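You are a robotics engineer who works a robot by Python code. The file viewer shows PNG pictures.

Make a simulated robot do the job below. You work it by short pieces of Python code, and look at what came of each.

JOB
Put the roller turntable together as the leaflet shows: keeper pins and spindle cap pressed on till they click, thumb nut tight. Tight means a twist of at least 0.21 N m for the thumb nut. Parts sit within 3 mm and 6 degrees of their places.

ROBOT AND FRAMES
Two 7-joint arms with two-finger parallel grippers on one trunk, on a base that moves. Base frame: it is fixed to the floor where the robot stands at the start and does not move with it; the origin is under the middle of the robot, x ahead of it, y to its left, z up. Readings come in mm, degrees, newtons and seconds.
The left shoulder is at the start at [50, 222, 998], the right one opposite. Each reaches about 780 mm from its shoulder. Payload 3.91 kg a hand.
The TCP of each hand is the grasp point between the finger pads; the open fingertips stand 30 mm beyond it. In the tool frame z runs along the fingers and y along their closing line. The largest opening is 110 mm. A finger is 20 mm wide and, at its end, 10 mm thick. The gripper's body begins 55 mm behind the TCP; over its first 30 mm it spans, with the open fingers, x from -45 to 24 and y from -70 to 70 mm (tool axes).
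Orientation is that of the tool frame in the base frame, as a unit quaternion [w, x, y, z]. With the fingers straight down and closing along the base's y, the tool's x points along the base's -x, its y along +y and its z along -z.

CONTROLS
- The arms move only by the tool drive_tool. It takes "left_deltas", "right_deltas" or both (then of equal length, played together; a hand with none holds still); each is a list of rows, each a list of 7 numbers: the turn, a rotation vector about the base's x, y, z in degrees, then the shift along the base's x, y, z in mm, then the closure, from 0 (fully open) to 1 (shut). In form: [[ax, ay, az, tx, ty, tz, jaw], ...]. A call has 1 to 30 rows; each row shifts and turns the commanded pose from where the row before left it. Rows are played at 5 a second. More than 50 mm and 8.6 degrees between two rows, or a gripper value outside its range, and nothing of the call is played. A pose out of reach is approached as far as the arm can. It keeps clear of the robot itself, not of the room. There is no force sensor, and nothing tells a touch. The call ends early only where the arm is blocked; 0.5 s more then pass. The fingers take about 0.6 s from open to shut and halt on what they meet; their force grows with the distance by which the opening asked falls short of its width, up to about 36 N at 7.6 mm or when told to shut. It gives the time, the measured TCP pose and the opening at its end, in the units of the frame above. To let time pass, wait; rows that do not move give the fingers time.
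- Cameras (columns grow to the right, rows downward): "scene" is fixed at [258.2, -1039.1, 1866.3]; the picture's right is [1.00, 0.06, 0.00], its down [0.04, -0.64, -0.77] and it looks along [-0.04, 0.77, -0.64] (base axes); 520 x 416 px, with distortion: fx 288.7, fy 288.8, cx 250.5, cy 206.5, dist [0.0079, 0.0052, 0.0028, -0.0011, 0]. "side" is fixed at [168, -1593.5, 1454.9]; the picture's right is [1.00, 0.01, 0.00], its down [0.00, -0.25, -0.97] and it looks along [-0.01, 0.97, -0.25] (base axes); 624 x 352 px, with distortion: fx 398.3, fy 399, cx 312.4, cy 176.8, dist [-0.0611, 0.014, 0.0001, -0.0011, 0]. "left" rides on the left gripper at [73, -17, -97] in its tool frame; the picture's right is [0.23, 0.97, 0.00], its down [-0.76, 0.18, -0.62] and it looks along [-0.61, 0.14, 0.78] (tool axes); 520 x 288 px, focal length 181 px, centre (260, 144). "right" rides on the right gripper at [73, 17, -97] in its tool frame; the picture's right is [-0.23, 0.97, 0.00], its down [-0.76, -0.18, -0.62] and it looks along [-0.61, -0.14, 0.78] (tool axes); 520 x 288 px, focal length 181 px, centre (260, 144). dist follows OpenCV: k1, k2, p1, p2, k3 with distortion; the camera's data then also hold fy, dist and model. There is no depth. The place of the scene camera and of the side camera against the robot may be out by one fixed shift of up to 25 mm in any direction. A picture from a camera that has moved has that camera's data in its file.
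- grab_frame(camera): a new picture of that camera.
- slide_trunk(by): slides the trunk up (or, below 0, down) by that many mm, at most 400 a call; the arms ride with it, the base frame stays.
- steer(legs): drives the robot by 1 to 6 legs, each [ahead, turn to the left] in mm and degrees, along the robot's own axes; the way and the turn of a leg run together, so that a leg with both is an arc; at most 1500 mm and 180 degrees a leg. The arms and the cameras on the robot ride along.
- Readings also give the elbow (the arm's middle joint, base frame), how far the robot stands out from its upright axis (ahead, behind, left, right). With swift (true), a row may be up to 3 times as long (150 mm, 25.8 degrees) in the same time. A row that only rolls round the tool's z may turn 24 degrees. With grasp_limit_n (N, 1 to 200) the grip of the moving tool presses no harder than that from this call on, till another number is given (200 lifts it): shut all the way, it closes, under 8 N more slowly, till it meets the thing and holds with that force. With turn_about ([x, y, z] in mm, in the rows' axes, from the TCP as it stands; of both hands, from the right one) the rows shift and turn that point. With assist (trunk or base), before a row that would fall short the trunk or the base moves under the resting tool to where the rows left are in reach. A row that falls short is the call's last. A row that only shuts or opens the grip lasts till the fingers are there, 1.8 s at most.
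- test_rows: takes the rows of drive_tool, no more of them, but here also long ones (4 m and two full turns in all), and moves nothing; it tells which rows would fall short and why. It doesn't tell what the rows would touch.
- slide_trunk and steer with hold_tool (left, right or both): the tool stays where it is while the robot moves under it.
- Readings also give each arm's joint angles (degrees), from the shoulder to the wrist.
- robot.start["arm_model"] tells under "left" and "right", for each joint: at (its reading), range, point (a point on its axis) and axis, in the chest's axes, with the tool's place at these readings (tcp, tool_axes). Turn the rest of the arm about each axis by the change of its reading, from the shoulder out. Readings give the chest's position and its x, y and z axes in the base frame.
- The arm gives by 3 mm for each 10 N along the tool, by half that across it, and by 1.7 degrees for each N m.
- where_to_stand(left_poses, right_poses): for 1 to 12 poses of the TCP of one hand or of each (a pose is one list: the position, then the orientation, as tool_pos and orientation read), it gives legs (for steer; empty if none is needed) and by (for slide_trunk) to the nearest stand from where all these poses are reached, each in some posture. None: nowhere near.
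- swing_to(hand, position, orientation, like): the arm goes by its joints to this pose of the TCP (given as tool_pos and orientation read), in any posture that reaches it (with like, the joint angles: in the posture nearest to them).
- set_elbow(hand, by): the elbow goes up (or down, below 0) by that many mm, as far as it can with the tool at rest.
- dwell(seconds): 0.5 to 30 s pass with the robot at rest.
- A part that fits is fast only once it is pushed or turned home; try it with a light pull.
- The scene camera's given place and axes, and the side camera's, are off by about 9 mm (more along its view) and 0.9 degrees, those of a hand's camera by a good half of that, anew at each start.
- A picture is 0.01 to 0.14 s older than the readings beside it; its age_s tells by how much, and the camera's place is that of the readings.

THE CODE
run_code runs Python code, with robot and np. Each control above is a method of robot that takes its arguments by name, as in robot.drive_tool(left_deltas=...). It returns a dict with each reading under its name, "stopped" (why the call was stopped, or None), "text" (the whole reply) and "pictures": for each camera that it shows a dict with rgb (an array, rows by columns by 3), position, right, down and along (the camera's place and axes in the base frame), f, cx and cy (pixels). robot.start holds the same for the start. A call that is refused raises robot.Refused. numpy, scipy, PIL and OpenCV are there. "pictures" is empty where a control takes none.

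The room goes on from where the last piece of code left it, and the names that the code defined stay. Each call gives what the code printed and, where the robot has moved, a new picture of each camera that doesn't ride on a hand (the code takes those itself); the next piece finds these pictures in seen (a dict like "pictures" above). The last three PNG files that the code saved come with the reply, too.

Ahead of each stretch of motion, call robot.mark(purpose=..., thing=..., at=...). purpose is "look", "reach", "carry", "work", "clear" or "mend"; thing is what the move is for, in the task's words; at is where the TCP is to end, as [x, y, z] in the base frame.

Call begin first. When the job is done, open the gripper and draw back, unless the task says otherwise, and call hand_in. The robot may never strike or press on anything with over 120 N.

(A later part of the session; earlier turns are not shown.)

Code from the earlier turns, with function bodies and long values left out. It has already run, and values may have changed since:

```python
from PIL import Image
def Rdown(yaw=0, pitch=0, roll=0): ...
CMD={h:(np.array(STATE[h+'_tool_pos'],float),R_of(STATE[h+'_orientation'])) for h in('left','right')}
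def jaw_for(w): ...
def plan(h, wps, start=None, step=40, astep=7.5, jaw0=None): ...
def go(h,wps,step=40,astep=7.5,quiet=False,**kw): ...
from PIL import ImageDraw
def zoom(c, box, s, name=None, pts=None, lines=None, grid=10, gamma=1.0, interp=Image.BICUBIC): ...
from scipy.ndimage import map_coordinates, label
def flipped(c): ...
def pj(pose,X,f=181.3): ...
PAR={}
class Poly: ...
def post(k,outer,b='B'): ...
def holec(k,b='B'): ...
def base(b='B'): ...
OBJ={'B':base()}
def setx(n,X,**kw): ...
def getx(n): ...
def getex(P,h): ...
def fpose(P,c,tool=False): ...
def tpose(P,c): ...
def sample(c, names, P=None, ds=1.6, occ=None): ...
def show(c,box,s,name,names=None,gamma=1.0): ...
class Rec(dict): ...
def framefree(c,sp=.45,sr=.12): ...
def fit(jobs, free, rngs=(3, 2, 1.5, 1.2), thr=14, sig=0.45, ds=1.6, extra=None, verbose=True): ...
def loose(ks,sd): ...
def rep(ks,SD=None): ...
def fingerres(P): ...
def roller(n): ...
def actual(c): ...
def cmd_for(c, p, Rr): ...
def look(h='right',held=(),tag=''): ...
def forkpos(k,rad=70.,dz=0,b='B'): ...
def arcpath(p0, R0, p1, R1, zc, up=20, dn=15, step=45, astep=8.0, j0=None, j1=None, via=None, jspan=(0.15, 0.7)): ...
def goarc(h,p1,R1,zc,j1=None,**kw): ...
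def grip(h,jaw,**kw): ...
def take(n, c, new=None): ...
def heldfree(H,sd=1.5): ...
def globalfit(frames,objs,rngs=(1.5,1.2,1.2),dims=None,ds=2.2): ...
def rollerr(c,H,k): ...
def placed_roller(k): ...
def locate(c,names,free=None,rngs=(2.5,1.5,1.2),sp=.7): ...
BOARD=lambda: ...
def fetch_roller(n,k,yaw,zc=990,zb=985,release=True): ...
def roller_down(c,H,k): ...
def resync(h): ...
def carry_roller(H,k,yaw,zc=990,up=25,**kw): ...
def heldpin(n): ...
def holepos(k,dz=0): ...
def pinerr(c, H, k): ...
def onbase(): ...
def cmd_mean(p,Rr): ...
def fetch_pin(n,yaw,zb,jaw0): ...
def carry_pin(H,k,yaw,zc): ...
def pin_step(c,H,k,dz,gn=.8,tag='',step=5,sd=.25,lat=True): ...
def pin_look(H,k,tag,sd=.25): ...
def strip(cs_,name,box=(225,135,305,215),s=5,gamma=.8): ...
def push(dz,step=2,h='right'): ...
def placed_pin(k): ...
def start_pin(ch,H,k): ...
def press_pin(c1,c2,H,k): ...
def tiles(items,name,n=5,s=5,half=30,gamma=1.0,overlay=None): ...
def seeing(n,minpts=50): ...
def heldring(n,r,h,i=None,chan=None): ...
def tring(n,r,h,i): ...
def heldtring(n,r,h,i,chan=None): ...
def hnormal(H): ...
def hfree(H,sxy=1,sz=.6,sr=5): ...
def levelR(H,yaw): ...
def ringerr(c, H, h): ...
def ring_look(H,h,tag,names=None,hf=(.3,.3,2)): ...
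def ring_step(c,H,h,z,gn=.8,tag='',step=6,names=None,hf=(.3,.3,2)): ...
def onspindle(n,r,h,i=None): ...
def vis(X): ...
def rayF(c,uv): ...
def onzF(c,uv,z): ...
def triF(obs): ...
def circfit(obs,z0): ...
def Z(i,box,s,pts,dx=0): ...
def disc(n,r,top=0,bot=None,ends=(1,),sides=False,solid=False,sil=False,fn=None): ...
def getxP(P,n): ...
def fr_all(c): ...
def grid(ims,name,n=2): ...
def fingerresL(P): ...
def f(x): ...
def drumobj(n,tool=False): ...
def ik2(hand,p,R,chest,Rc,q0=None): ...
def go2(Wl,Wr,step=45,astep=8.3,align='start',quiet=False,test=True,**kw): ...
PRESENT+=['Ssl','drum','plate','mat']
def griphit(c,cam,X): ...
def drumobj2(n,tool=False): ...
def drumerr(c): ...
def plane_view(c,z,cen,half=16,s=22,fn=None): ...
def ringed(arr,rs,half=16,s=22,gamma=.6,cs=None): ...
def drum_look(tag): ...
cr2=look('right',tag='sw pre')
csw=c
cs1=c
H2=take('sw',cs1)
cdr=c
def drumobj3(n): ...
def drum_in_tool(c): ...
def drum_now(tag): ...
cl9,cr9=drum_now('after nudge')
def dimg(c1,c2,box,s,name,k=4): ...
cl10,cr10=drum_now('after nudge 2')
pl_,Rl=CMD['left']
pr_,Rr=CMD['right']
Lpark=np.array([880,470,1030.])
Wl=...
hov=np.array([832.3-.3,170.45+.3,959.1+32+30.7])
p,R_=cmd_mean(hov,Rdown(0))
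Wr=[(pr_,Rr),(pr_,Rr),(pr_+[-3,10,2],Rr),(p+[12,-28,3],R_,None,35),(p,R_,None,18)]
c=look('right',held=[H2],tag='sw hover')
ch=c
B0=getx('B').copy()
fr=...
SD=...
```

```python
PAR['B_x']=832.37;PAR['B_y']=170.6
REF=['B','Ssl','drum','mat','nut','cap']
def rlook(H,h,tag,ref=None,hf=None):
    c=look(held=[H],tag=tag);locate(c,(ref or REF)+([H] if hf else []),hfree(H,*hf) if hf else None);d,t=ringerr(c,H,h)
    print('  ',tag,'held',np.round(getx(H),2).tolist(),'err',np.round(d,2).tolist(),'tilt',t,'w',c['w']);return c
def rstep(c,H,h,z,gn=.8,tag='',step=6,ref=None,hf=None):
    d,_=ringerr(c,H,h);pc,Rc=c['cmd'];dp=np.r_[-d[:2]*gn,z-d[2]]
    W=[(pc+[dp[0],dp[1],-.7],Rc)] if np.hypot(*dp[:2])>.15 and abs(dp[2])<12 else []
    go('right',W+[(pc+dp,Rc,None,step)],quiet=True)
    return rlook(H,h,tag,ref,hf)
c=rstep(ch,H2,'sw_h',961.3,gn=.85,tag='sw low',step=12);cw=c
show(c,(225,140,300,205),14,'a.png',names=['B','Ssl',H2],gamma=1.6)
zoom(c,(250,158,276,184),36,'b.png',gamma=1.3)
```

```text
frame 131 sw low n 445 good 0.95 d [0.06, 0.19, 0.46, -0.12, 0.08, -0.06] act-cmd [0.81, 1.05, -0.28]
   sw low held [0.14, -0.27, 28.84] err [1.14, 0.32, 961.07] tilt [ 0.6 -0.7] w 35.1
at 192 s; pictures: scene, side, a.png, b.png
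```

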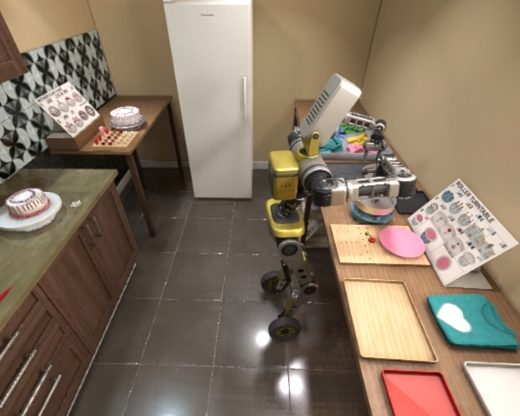

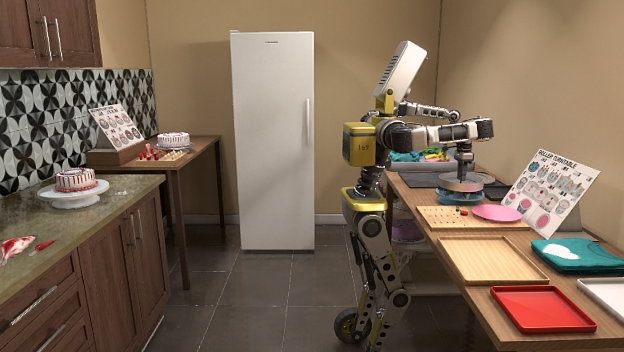

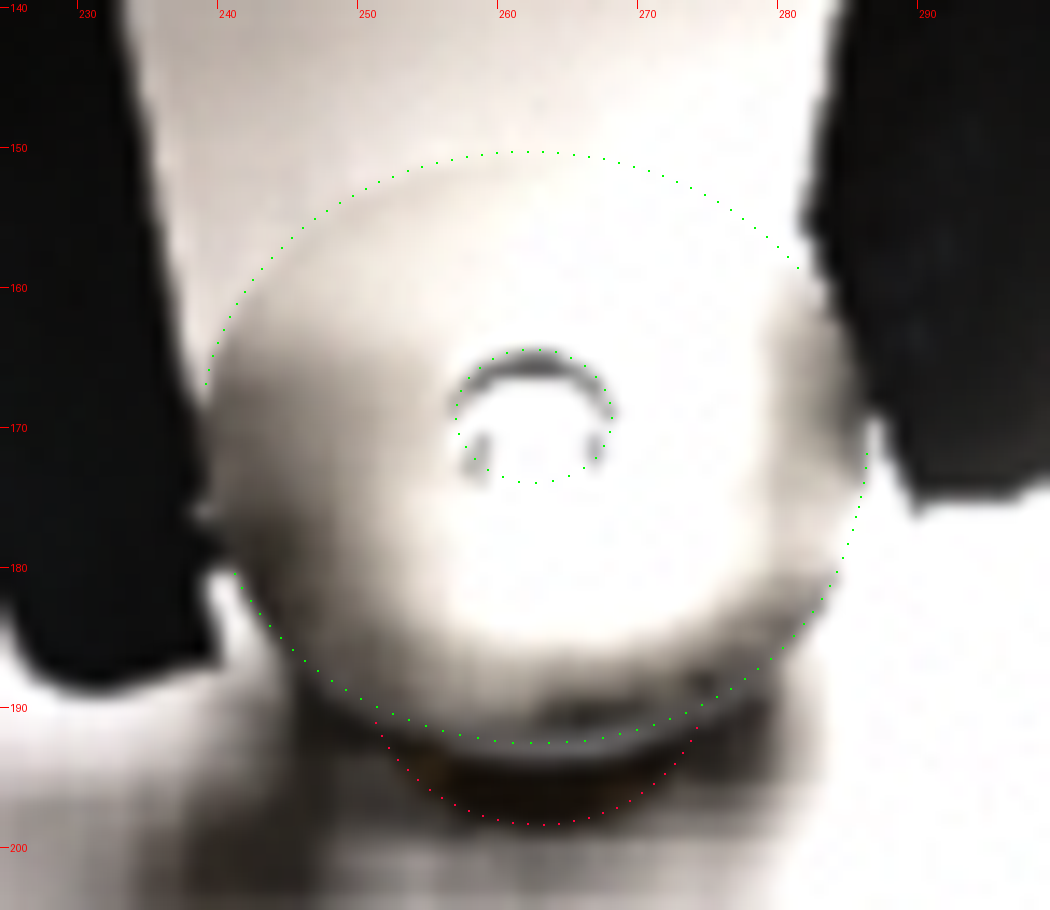

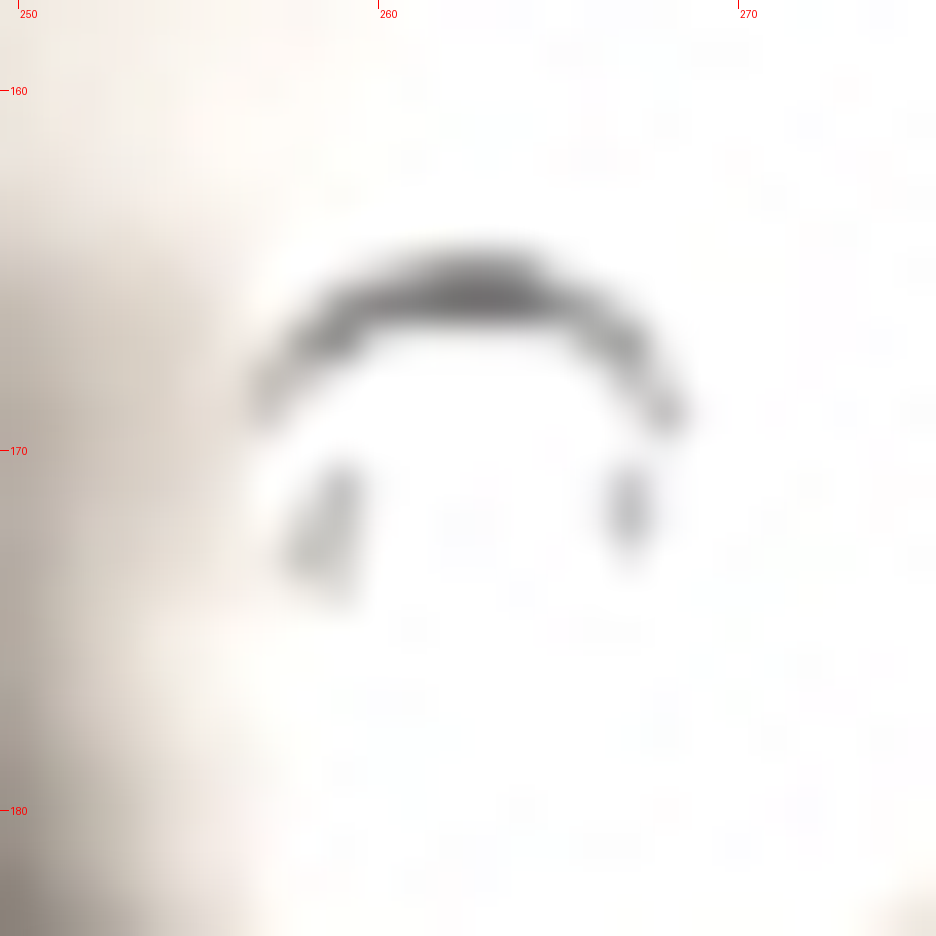

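```python
c=rstep(cw,H2,'sw_h',959.7,gn=.85,tag='sw at tip',step=3);cw=c
show(c,(225,140,300,205),14,'a.png',names=['B','Ssl',H2],gamma=1.6)
```

```text
frame 132 sw at tip n 445 good 0.95 d [-0.33, 0.65, -0.22, -0.12, 0.11, -0.06] act-cmd [0.48, 0.61, 0.12]
   sw at tip held [0.14, -0.27, 28.84] err [-0.13, -0.37, 960.1] tilt [ 0.5 -0.7] w 35.1
at 193 s; pictures: scene, side, a.png
```

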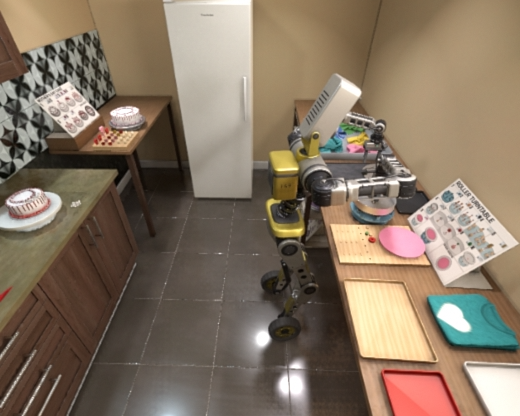

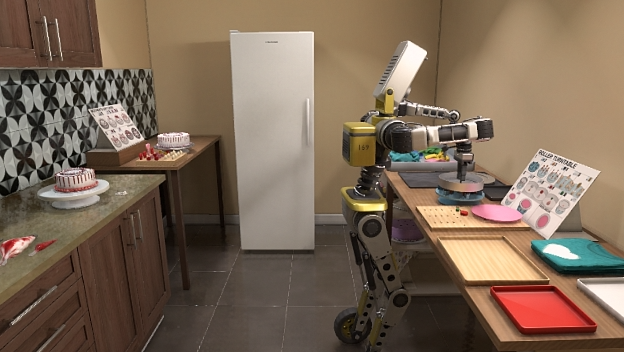

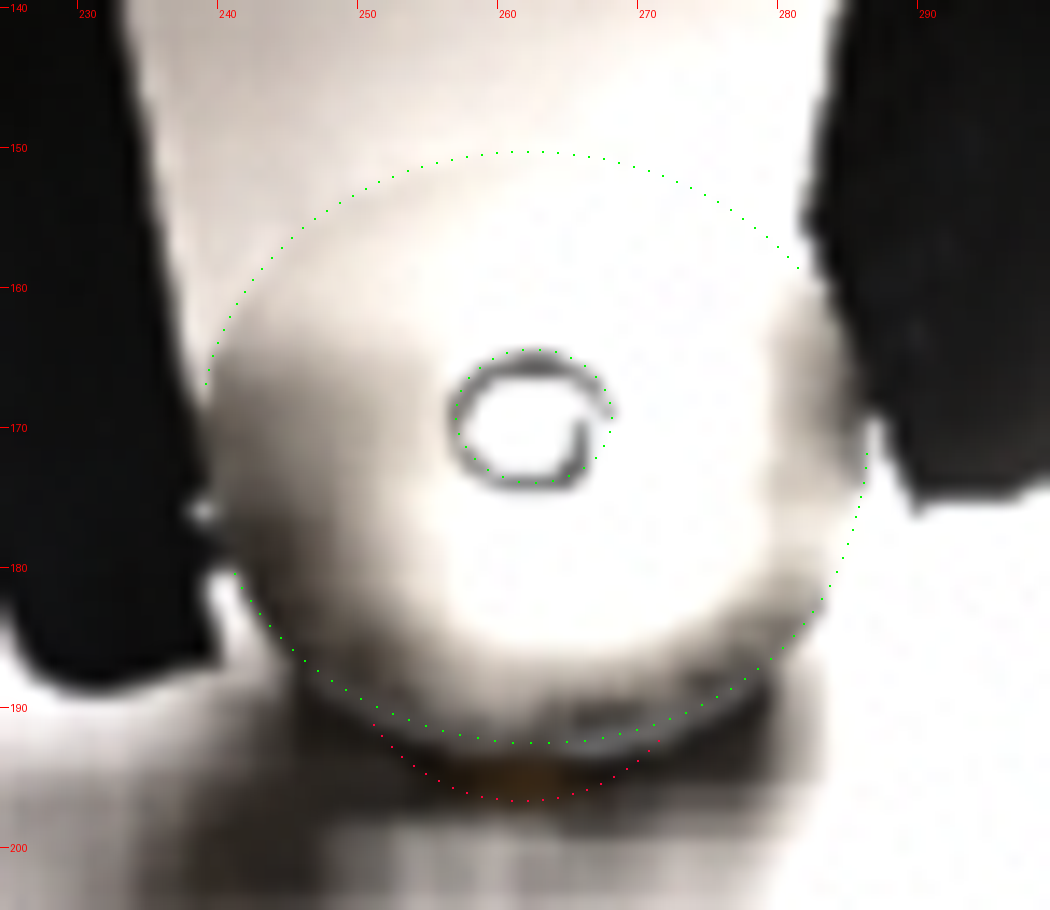

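```python
a=np.linspace(0,2*np.pi,50);ring=lambda r,z:pj(fpose(PAR,cw),np.c_[PAR['B_x']+r*np.cos(a),PAR['B_y']+r*np.sin(a),np.full_like(a,z)])
zoom(cw,(250,158,276,184),30,'b.png',gamma=1.3,lines=[ring(3.2,959.1)])
pc,Rc=cw['cmd']
go('right',[(pc+[.15,.4,-.4],Rc),(pc+[.0,.4,-5.5],Rc,None,1.8)],quiet=True)
cw2=rlook(H2,'sw_h','sw on')
show(cw2,(225,140,300,205),14,'a.png',names=['B','Ssl',H2],gamma=1.6)
```

```text
frame 133 sw on n 434 good 0.94 d [0.26, 0.05, -0.0, -0.13, 0.03, -0.07] act-cmd [0.71, 0.75, -0.57]
   sw on held [0.14, -0.27, 28.84] err [0.09, 0.1, 953.92] tilt [ 0.6 -0.6] w 35.1
at 194 s; pictures: scene, side, b.png, a.png
```

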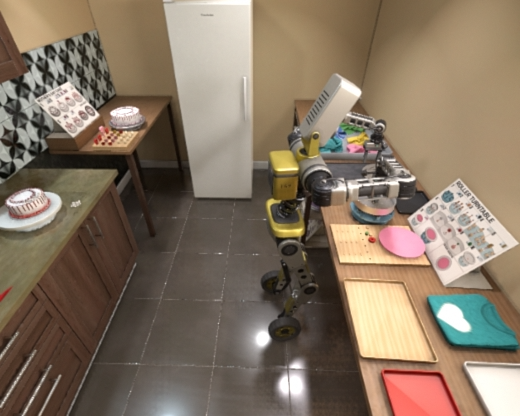

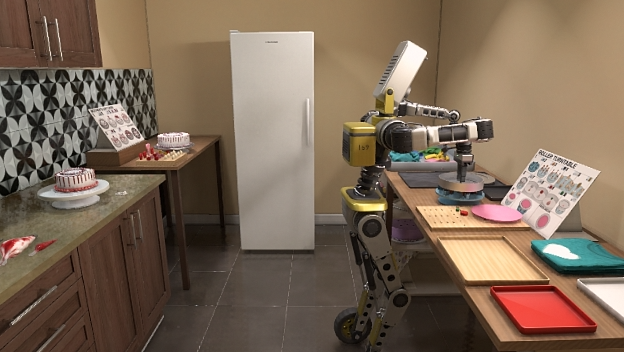

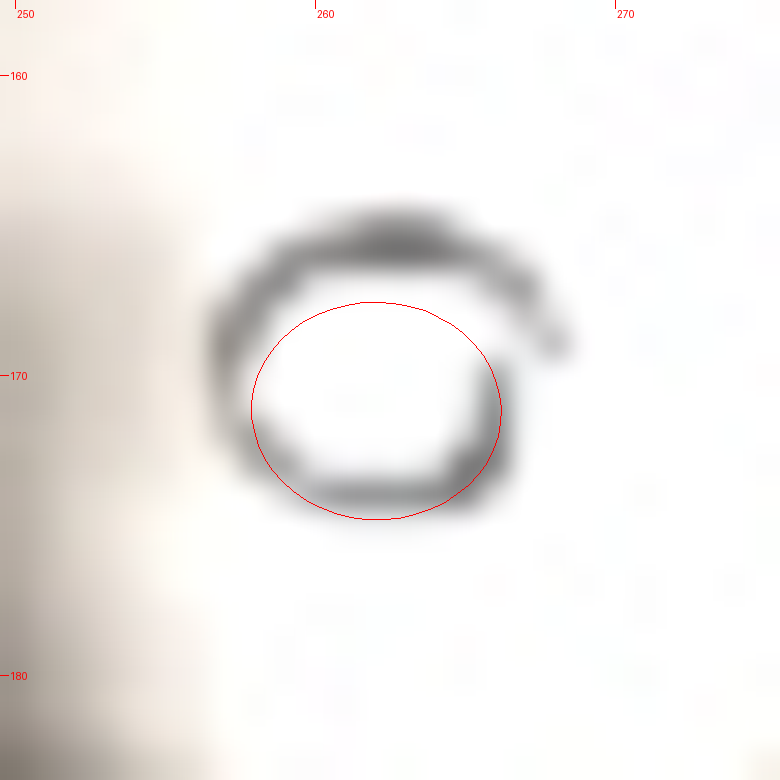

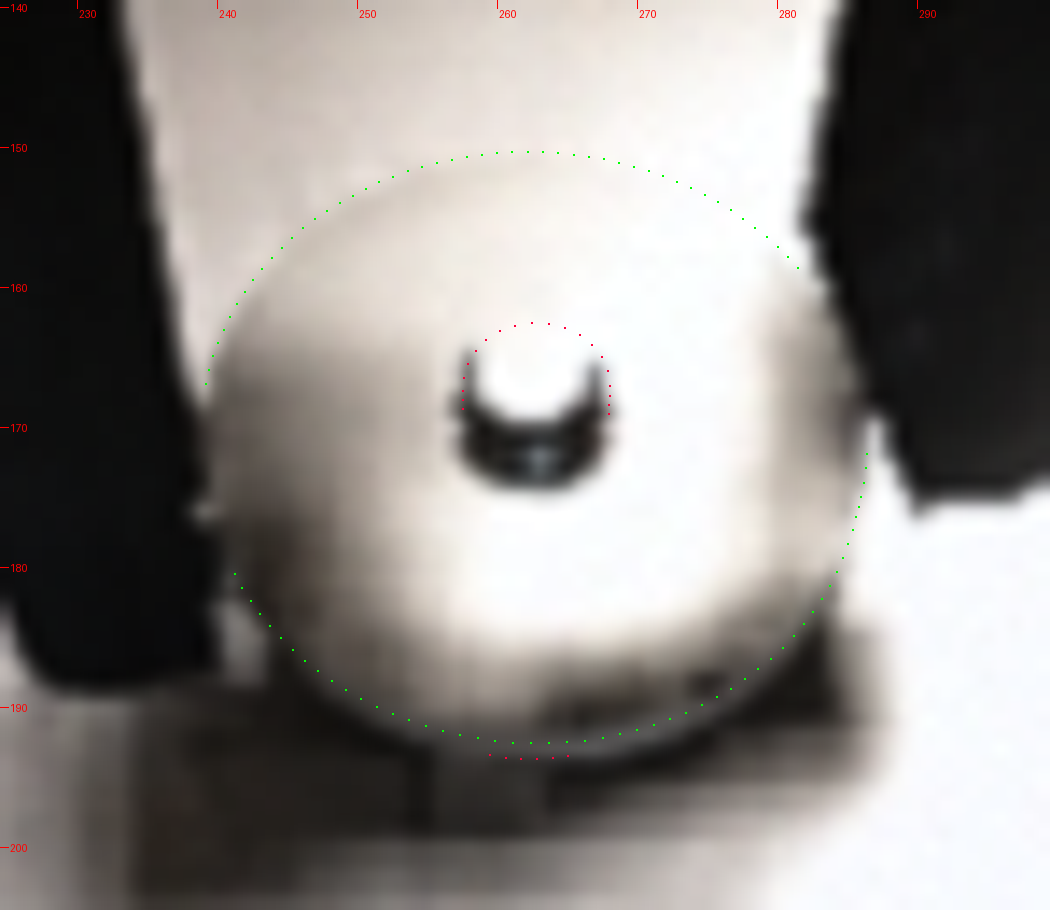

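```python
pc,Rc=cw2['cmd'];d,_=ringerr(cw2,H2,'sw_h')
go('right',[(pc+[-.15,-.1,936.2-d[2]],Rc,None,6)],quiet=True)
cw3=rlook(H2,'sw_h','sw down')
show(cw3,(225,140,300,205),14,'a.png',names=['B','Ssl',H2],gamma=1.3)
m=robot.start['arm_model']['right'];print([j['range'] for j in m['joints']] if 'joints' in m else m)
```

```text
frame 134 sw down n 403 good 0.92 d [0.77, -0.37, -0.68, -0.15, 0.05, -0.08] act-cmd [0.85, 0.93, -0.26]
   sw down held [0.14, -0.27, 28.84] err [0.1, 0.19, 936.5] tilt [ 0.5 -0.6] w 35.1
{'at': [156.35, 27.89, -106.62, 80.52, -34.07, 115.16, -123.1], 'range': [[-66.0, 170.0], [-23.0, 147.0], [-147.0, 147.0], [2.0, 144.0], [-164.0, 164.0], [-115.0, 115.0], [-172.0, 172.0]], 'point': [[50.0, -157.8, 0.0], [50.0, -222.2, 0.0], [81.6, -264.0, 72.3], [164.3, -344.5, 246.9], [215.4, -286.6, 301.0], [312.2, -138.1, 384.3], [312.2, -138.1, 329.3]], 'axis': [[0.0, -1.0, 0.0], [0.916, 0.0, -0.4011], [0.3545, -0.4678, 0.8096], [-0.8241, 0.2528, 0.5069], [0.4942, 0.7583, 0.4252], [-0.8378, 0.546, -0.0001], [0.0001, -0.0001, -1.0]], 'slides': [False, False, False, False, False, False, False], 'tcp': [312.2, -138.2, 194.3], 'tool_axes': [[-1.0, -0.0001, -0.0001], [-0.0001, 1.0, -0.0001], [0.0001, -0.0001, -1.0]]}
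at 195 s; pictures: scene, side, a.png
```

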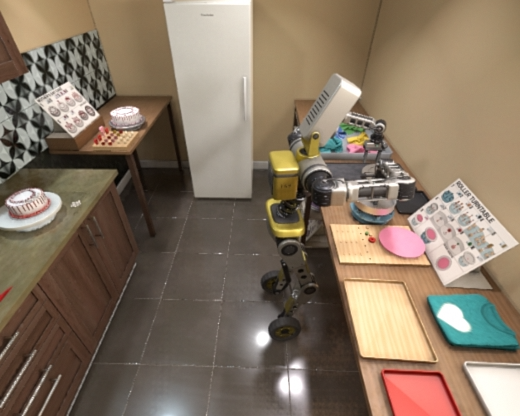

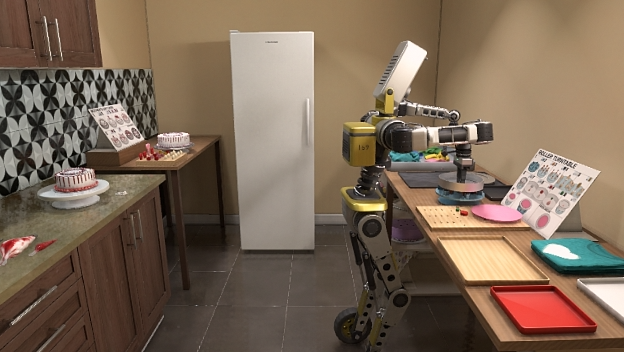

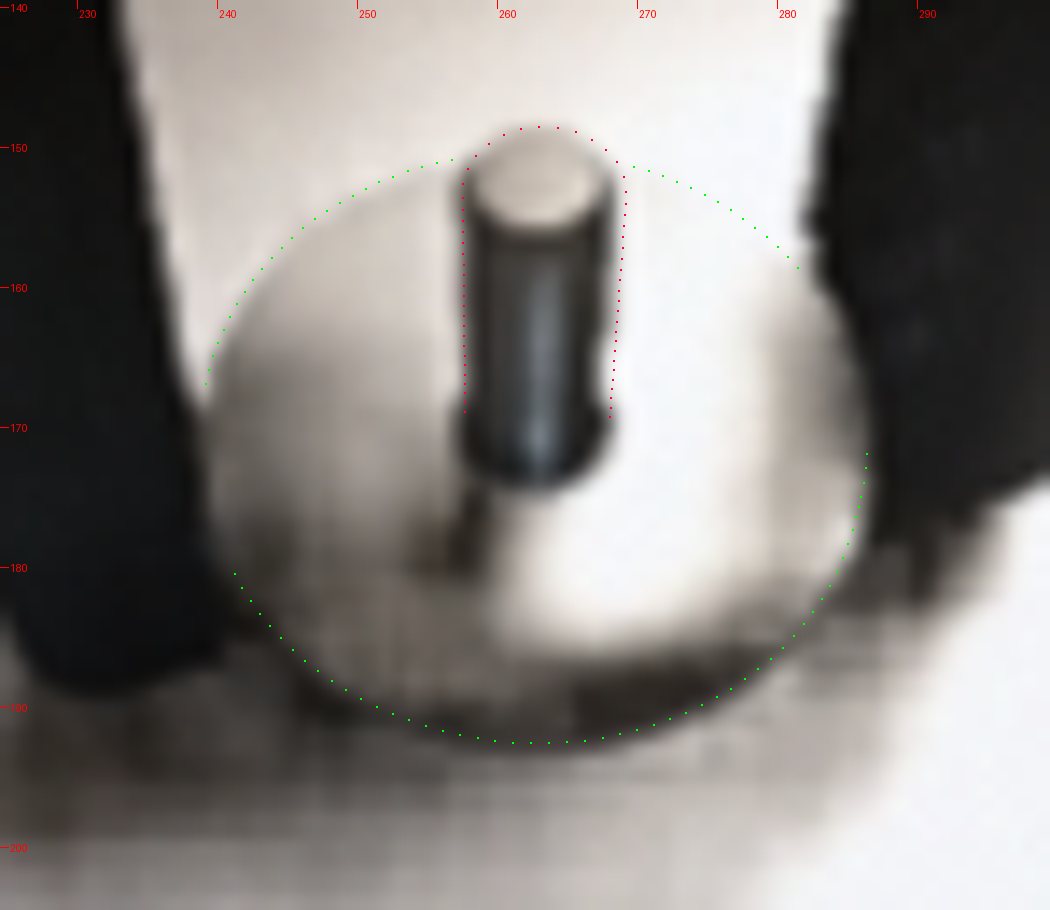

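```python
def poly_phase(c,cen,z,R,n=12,chan=1):
    im=flipped(c).astype(float);a=np.radians(np.arange(0,360,2.));r=np.linspace(R-2.5,R+2.5,51)
    X=np.stack([cen[0]+np.outer(np.cos(a),r),cen[1]+np.outer(np.sin(a),r),np.full((len(a),len(r)),z)],-1).reshape(-1,3);uv=pj(fpose(PAR,c),X)
    V=np.stack([map_coordinates(im[...,k],[uv[:,1],uv[:,0]],order=3) for k in range(3)],-1).reshape(len(a),len(r),3)
    G=np.linalg.norm(np.diff(V,axis=1),axis=2)**3;rr=(G*((r[1:]+r[:-1])/2)).sum(1)/G.sum(1)
    F=np.fft.rfft(rr)/len(a)*2
    return rr.mean(),[(k,round(abs(F[k]),2),round(float(-np.degrees(np.angle(F[k]))/k%(360/k)),1)) for k in (6,8,10,12,14,16)]
for cc in (cr2,csw,cs1): print(poly_phase(cc,getx('nut'),PAR['nut_z'],15.5))
tl=[Image.fromarray(plane_view(cc,PAR['nut_z'],getx('nut'),half=20,s=17).astype(np.uint8)) for cc in (cr2,csw)]
im=Image.new('RGB',(1360,680));[im.paste(t,(680*i,0)) for i,t in enumerate(tl)];im.save('a.png')
print(getx('nut'),PAR['nut_r'],PAR['nut_h'],PAR['nut_i'])
```

```text
(np.float64(15.68605962287615), [(6, np.float64(0.21), 43.9), (8, np.float64(0.05), 19.0), (10, np.float64(0.12), 28.2), (12, np.float64(0.15), 24.6), (14, np.float64(0.04), 21.7), (16, np.float64(0.06), 11.4)])
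(np.float64(15.663177329132091), [(6, np.float64(0.21), 42.5), (8, np.float64(0.05), 17.6), (10, np.float64(0.12), 27.0), (12, np.float64(0.13), 25.1), (14, np.float64(0.04), 20.4), (16, np.float64(0.08), 11.5)])
(np.float64(15.6412358176462), [(6, np.float64(0.18), 42.3), (8, np.float64(0.07), 16.8), (10, np.float64(0.1), 27.9), (12, np.float64(0.12), 25.4), (14, np.float64(0.04), 23.5), (16, np.float64(0.06), 10.9)])
[777.7 -45.6 878.7] 15.47938223161474 11.290747379923555 3.8246509672785938
at 195 s; pictures: a.png
```

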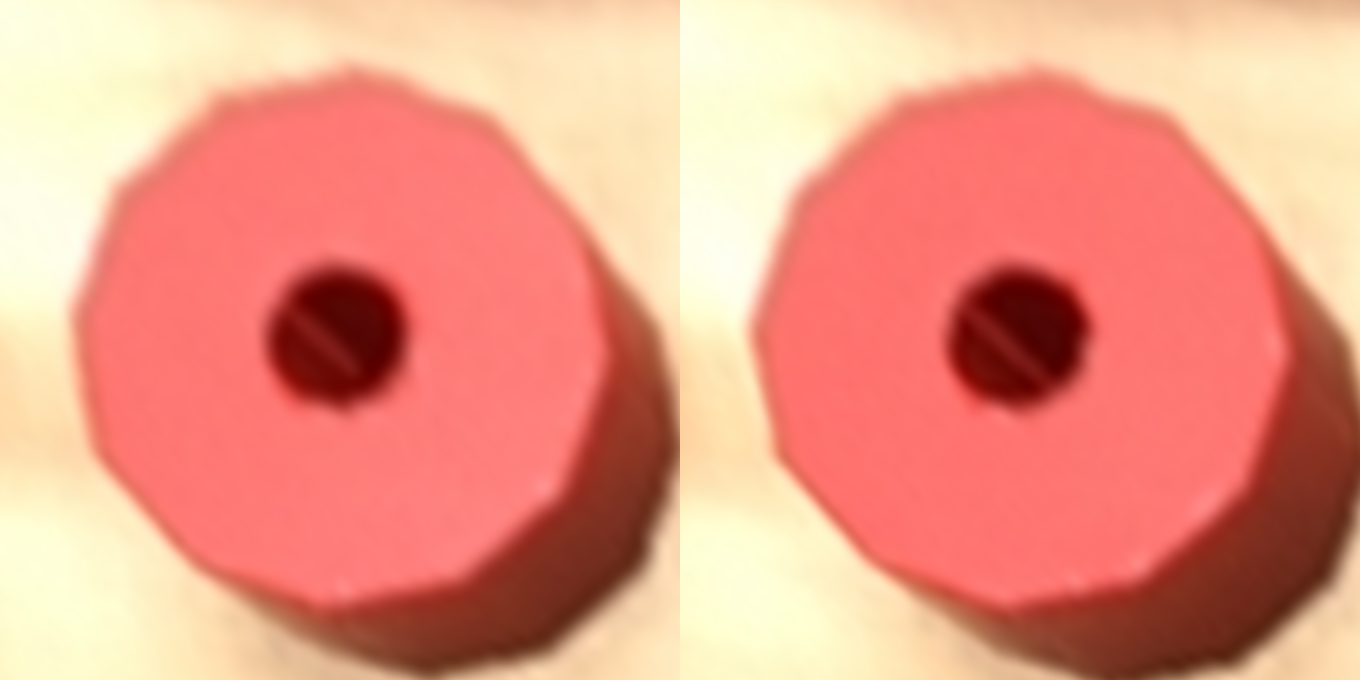

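```python
pc,Rc=CMD['right']
robot.mark(purpose='clear',thing='steel washer',at=(pc+[0,0,45]).round(1).tolist())
go('right',[(pc+[0,0,-.2],Rc,jaw_for(43)),(None,None,None),(pc+[0,0,8],Rc,None,8),(pc+[0,0,42],Rc,None,40)],quiet=True)
c=look(tag='sw placed');csp=c
PAR['Ssw_top']=938.1;OBJ['Ssw']=onspindle('Ssw','sw_r','sw_h','sw_i');PRESENT.append('Ssw');c['objs']=list(PRESENT)
gn=np.r_[getx('nut')[:2],899.8]
robot.mark(purpose='reach',thing='thumb nut',at=gn.round(1).tolist())
p,R_=cmd_mean(gn+[0,0,14],Rdown(11.5))
goarc('right',p,R_,1022,j1=jaw_for(39),up=0,dn=20)
cn=look(tag='nut pre');locate(cn,['nut','cap','mat']);print(actual(cn)[0]-gn)
SD=fit([(csp,['B','Ssw','drum','mat','nut','cap'])],{**framefree(csp,.8,.15),'Ssw_top':(938.1,1.5),'B_x':(PAR['B_x'],.3),'B_y':(PAR['B_y'],.3)},rngs=(2,1.5,1.2),thr=10,ds=1.0);print(getx('B').round(2).tolist(),PAR['Ssw_top'],SD['Ssw_top'])
show(csp,(225,150,300,225),12,'a.png',names=['B','Ssw'],gamma=1.6)
show(cn,(150,120,330,230),7,'b.png',names=['nut','cap','mat'])
```

```text
t=199.3 right pos [776.7 -43.5 911.4] err [-1.3  2.7 -1.8] rot err [0.05, 0.1, 0.09] w=38.6 q=[  93.1   52.  -114.2  123.8 -100.7   71.  -110.1]
 frame 136 nut pre n 187 good 0.88 d [0.19, -0.07, -0.38, 0.03, -0.01, -0.07] act-cmd [-0.91, 2.31, -2.0]
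[-0.6  1.7 11.4]
n 648 med 0.1
[832.54, 170.63, 918.95] 938.7447859765293 0.885371008307922
at 199 s; pictures: scene, side, a.png, b.png
```

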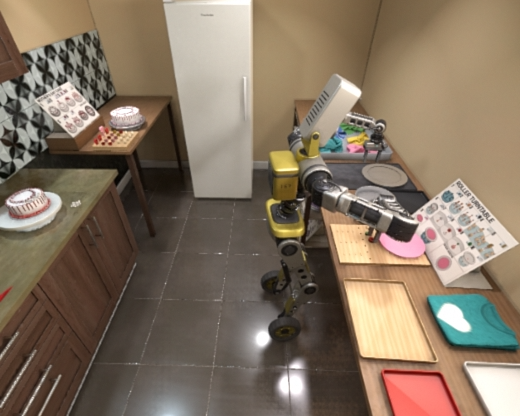

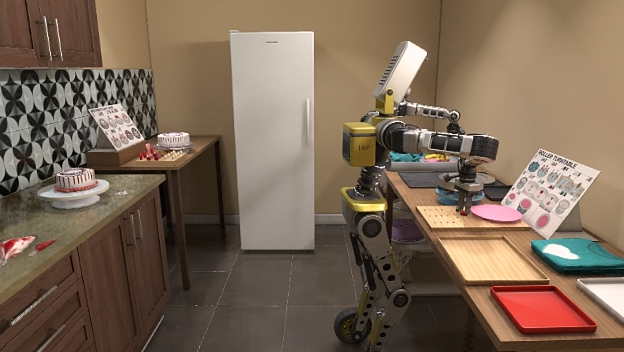

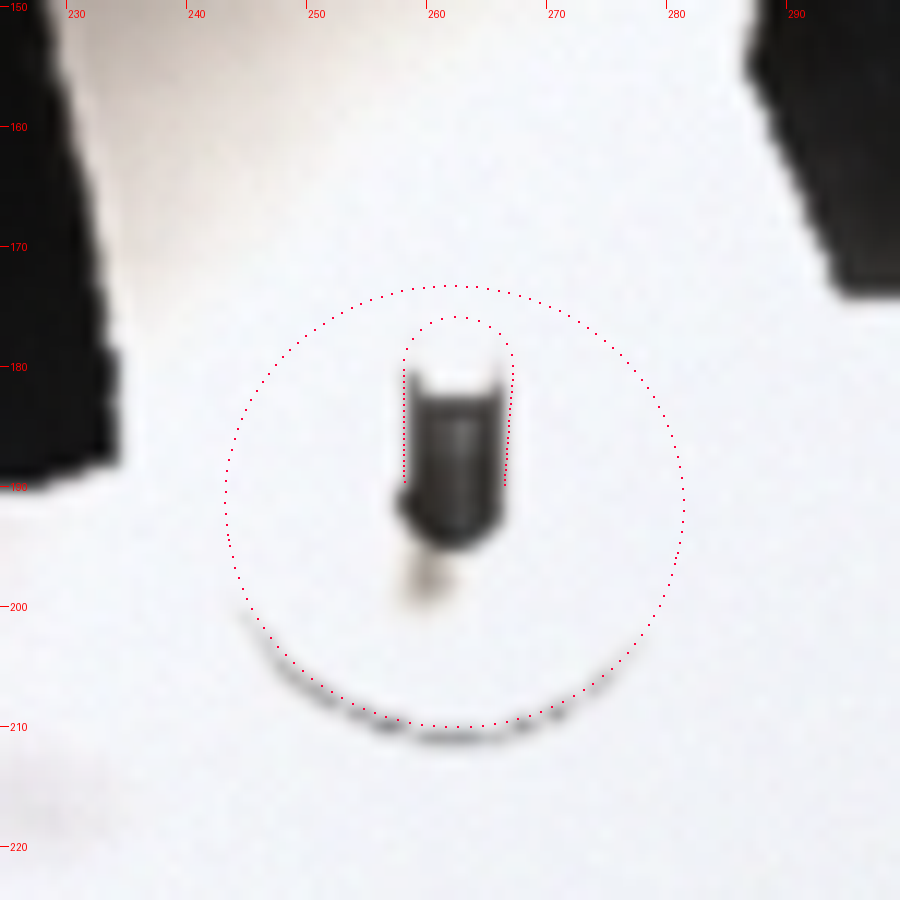

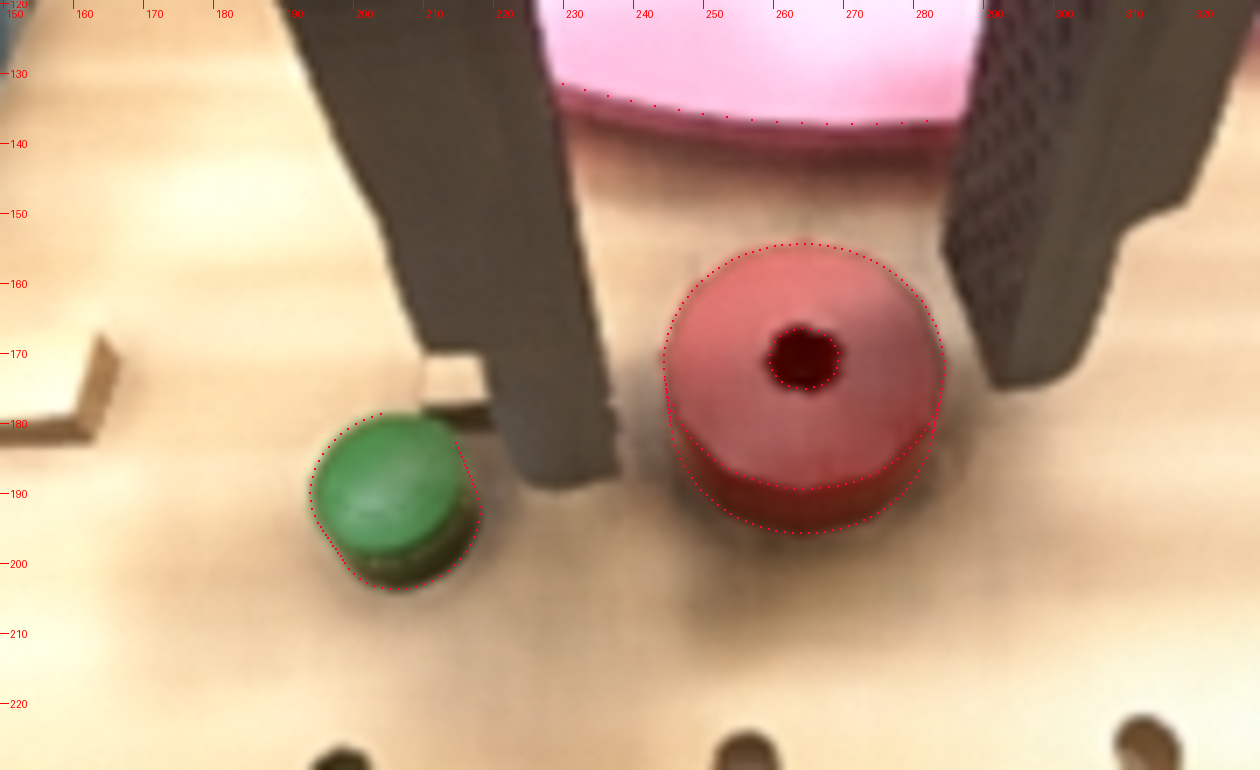

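```python
PAR['B_x']=832.45;PAR['B_y']=170.6
e=actual(cn)[0]-gn;pc,Rc=cn['cmd']
go('right',[(pc-e*[.5,.55,1]-[0,0,1.2],Rc,jaw_for(36),6)],quiet=True)
cn2=look(tag='nut low');locate(cn2,['nut','cap','mat']);print(actual(cn2)[0]-gn,actual(cn2)[1].as_euler('xyz',degrees=True))
show(cn2,(150,120,330,230),7,'b.png',names=['nut','cap','mat'])
```

```text
frame 137 nut low n 179 good 0.79 d [0.71, -0.01, -0.44, 0.04, -0.0, -0.09] act-cmd [-0.78, 3.42, 4.88]
[-0.2  1.9  5.7] [ 179.3    0.1 -168.3]
at 201 s; pictures: scene, side, b.png
```

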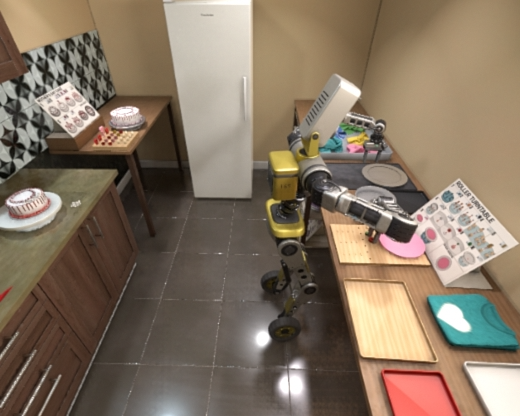

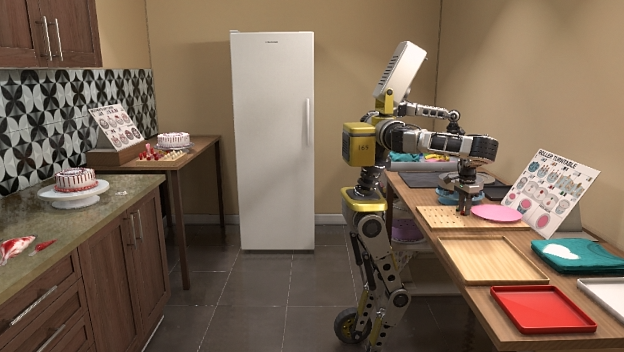

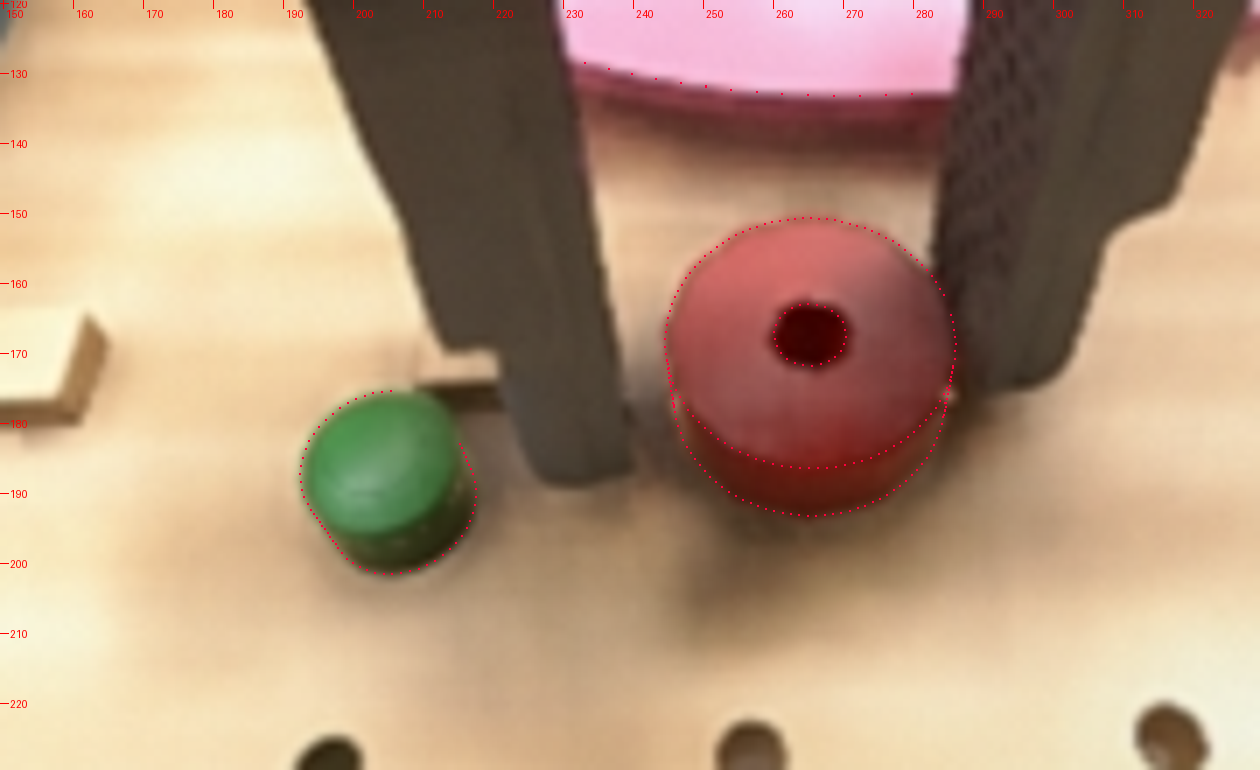

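```python
def pv(cc,z,cen,half,s,marks=(),gamma=1):
    im=Image.fromarray((255*(plane_view(cc,z,cen,half=half,s=s)/255)**gamma).astype(np.uint8));d=ImageDraw.Draw(im)
    T=lambda x,y:((cen[1]-y+half)*s,(cen[0]-x+half)*s)
    st=10 if half<70 else 50
    for x in range(int(np.ceil((cen[0]-half)/st)*st),int(cen[0]+half),st): d.line([0,T(x,0)[1],10,T(x,0)[1]],fill=(0,0,255));d.text((12,T(x,0)[1]-5),str(x),fill=(0,0,255))
    for y in range(int(np.ceil((cen[1]-half)/st)*st),int(cen[1]+half),st): d.line([T(0,y)[0],0,T(0,y)[0],10],fill=(0,0,255));d.text((T(0,y)[0]+2,10),str(y),fill=(0,0,255))
    for m in marks: d.line([T(*q[:2]) for q in m],fill=(255,0,255))
    return im
pa,Ra=actual(cn2);w=cn2['w']/2
fing=[pa+Ra.apply([[x,s*y,30] for x,y in((-10,w),(10,w),(10,w+10),(-10,w+10),(-10,w))]) for s in(1,-1)]
tl=[pv(cc,875,(775,-22),42,8,fing) for cc in (cr2,csp)]
im=Image.new('RGB',(1344,672));[im.paste(t,(672*i,0)) for i,t in enumerate(tl)];im.save('a.png')
```

```text
at 201 s; pictures: a.png
```

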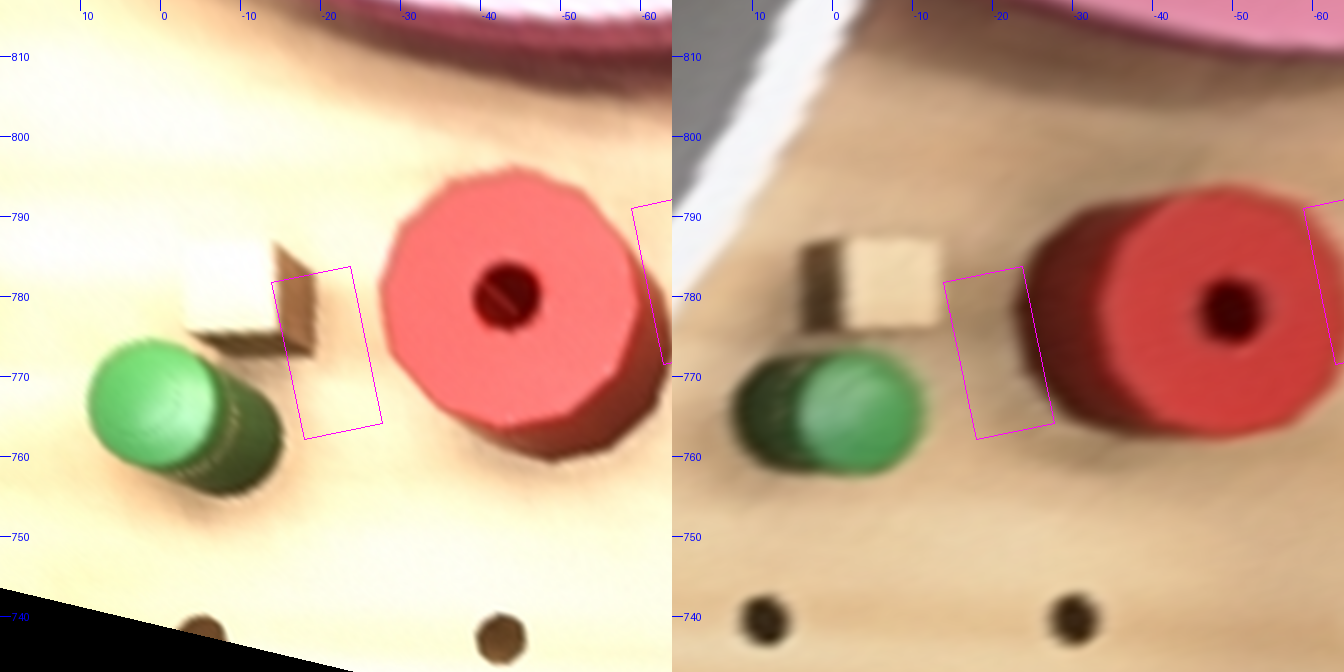

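```python
pc,Rc=CMD['right']
robot.mark(purpose='mend',thing='thumb nut',at=gn.round(1).tolist())
go('right',[(pc+[-.2,0,6.5],Rc,None,6.5),(pc+[-.2,-.1,6.5],Rc,jaw_for(33)),(None,None,None),(pc+[-.2,-.1,-1.0],Rc,None,4)],quiet=True)
cn2=look(tag='nut low');locate(cn2,['nut','cap','mat']);print(actual(cn2)[0]-gn,actual(cn2)[1].as_euler('xyz',degrees=True),cn2['w'])
show(cn2,(150,120,330,230),7,'b.png',names=['nut','cap','mat'])
```

```text
frame 138 nut low n 185 good 0.79 d [0.09, -0.59, -0.18, 0.01, 0.01, -0.04] act-cmd [0.38, 1.72, -1.08]
[ 0.8  0.1 -1.3] [ 179.9   -0.2 -168.4] 32.7
at 203 s; pictures: scene, side, b.png
```

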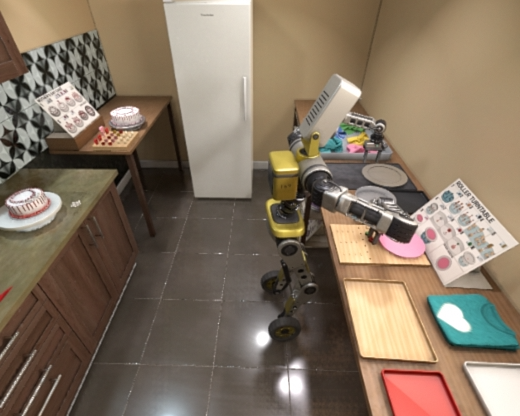

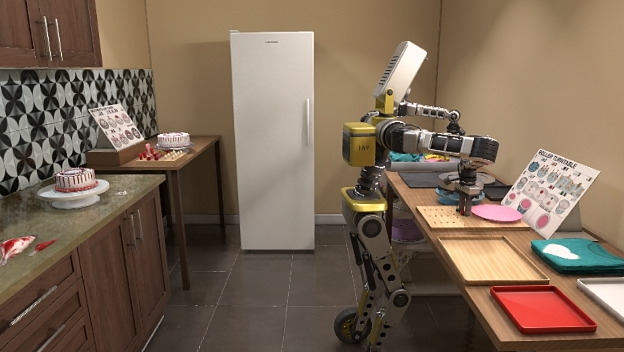

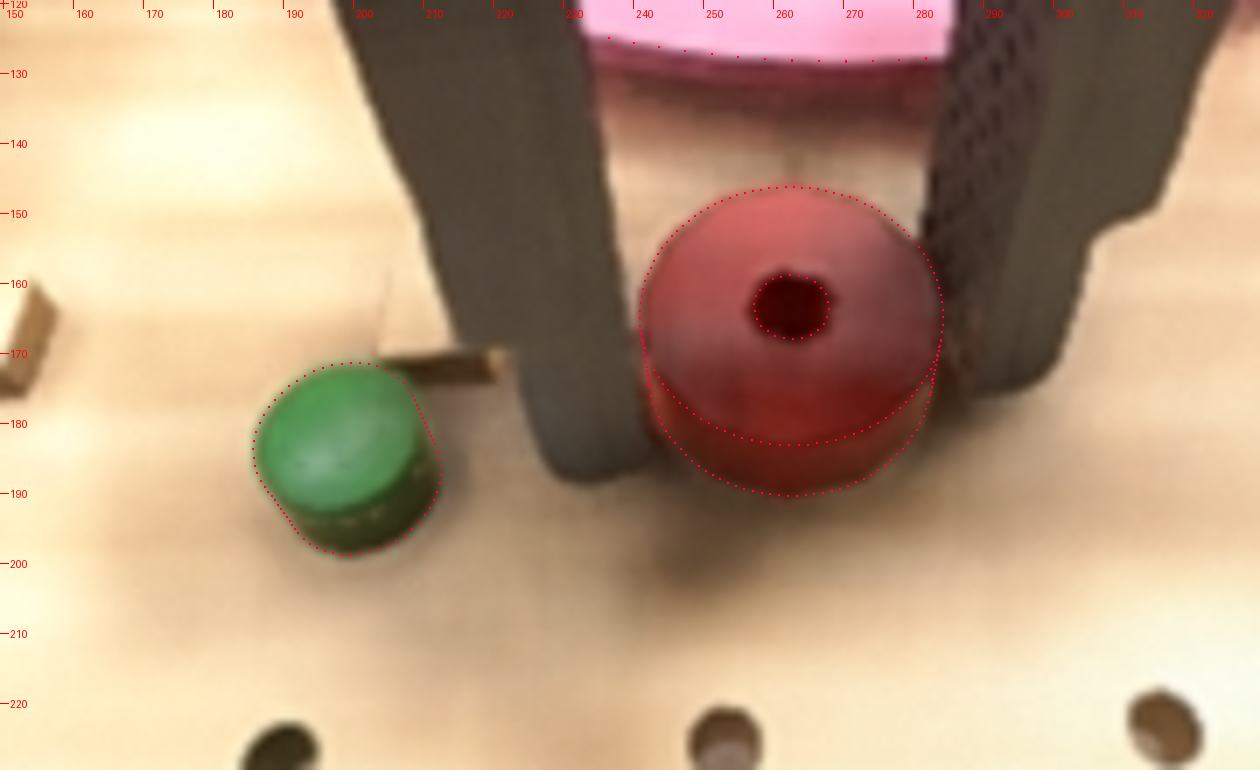

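```python
pc,Rc=CMD['right']
robot.mark(purpose='reach',thing='thumb nut',at=gn.round(1).tolist())
go('right',[(pc+[-.6,.1,.7],Rc),(None,None,1.0)],grasp_limit_n=25)
cn3=look(tag='nut gripped');locate(cn3,['nut','cap','mat'],{'nut_x':(PAR['nut_x'],1),'nut_y':(PAR['nut_y'],1)})
H3=take('nut',cn3);PAR[H3+'_rx']=0.;PAR[H3+'_ry']=0.;OBJ[H3]=heldtring(H3,'nut_r','nut_h','nut_i');print(getx(H3),actual(cn3)[0]-gn)
robot.mark(purpose='carry',thing='thumb nut',at=[832.4,170.6,975])
YN=68
hov=np.r_[getx('B')[:2],959.1+20+PAR['nut_h']+PAR[H3+'_z']]
p,R_=cmd_mean(hov,Rdown(YN))
W=arcpath(*CMD['right'],p,R_,1022,up=22,dn=6,j0=1.,j1=1.)
rows,_,_=plan('right',W,astep=8.5);print(robot.test_rows(right_deltas=rows)['text'][:300])
go('right',W,astep=8.5)
cn4=look(held=[H3],tag='nut hover')
REF=['B','Ssw','drum']
locate(cn4,REF+[H3],hfree(H3,.5,.4,1));print(getx(H3),ringerr(cn4,H3,'nut_h'))
show(cn4,(0,60,520,288),2.8,'a.png',names=REF+[H3])
show(cn4,(220,135,310,235),9,'b.png',names=REF+[H3])
```

```text
t=203.8 right pos [778.1 -46.6 900.7] err [0.6 0.6 0.4] rot err [0.17, 0.11, 0.32] w=30.2 q=[  92.    51.5 -115.8  122.7 -102.4   69.1 -110.2]
 frame 139 nut gripped n 168 good 0.76 d [0.22, 0.39, -0.46, 0.04, 0.02, -0.12] act-cmd [0.28, 1.49, -0.52]
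[-0.2  0.  21. ] [ 0.1 -0.  -0. ]
every row is in reach
t=206.3 right pos [ 834.1  171.1 1011.4] err [1.4 1.1 0.6] rot err [-0.06, 0.17, -0.16] w=30.2 q=[  98.    10.8 -100.    88.1  -81.6   82.  -163.4]
 frame 140 nut hover n 360 good 0.85 d [0.48, 0.3, -0.29, -0.01, 0.04, -0.0] act-cmd [1.05, 1.89, -0.07]
[-0.2 -0.1 21.1] (array([  1.4,   1.3, 978.4]), array([ 0.5, -0. ]))
at 206 s; pictures: scene, side, a.png, b.png
```

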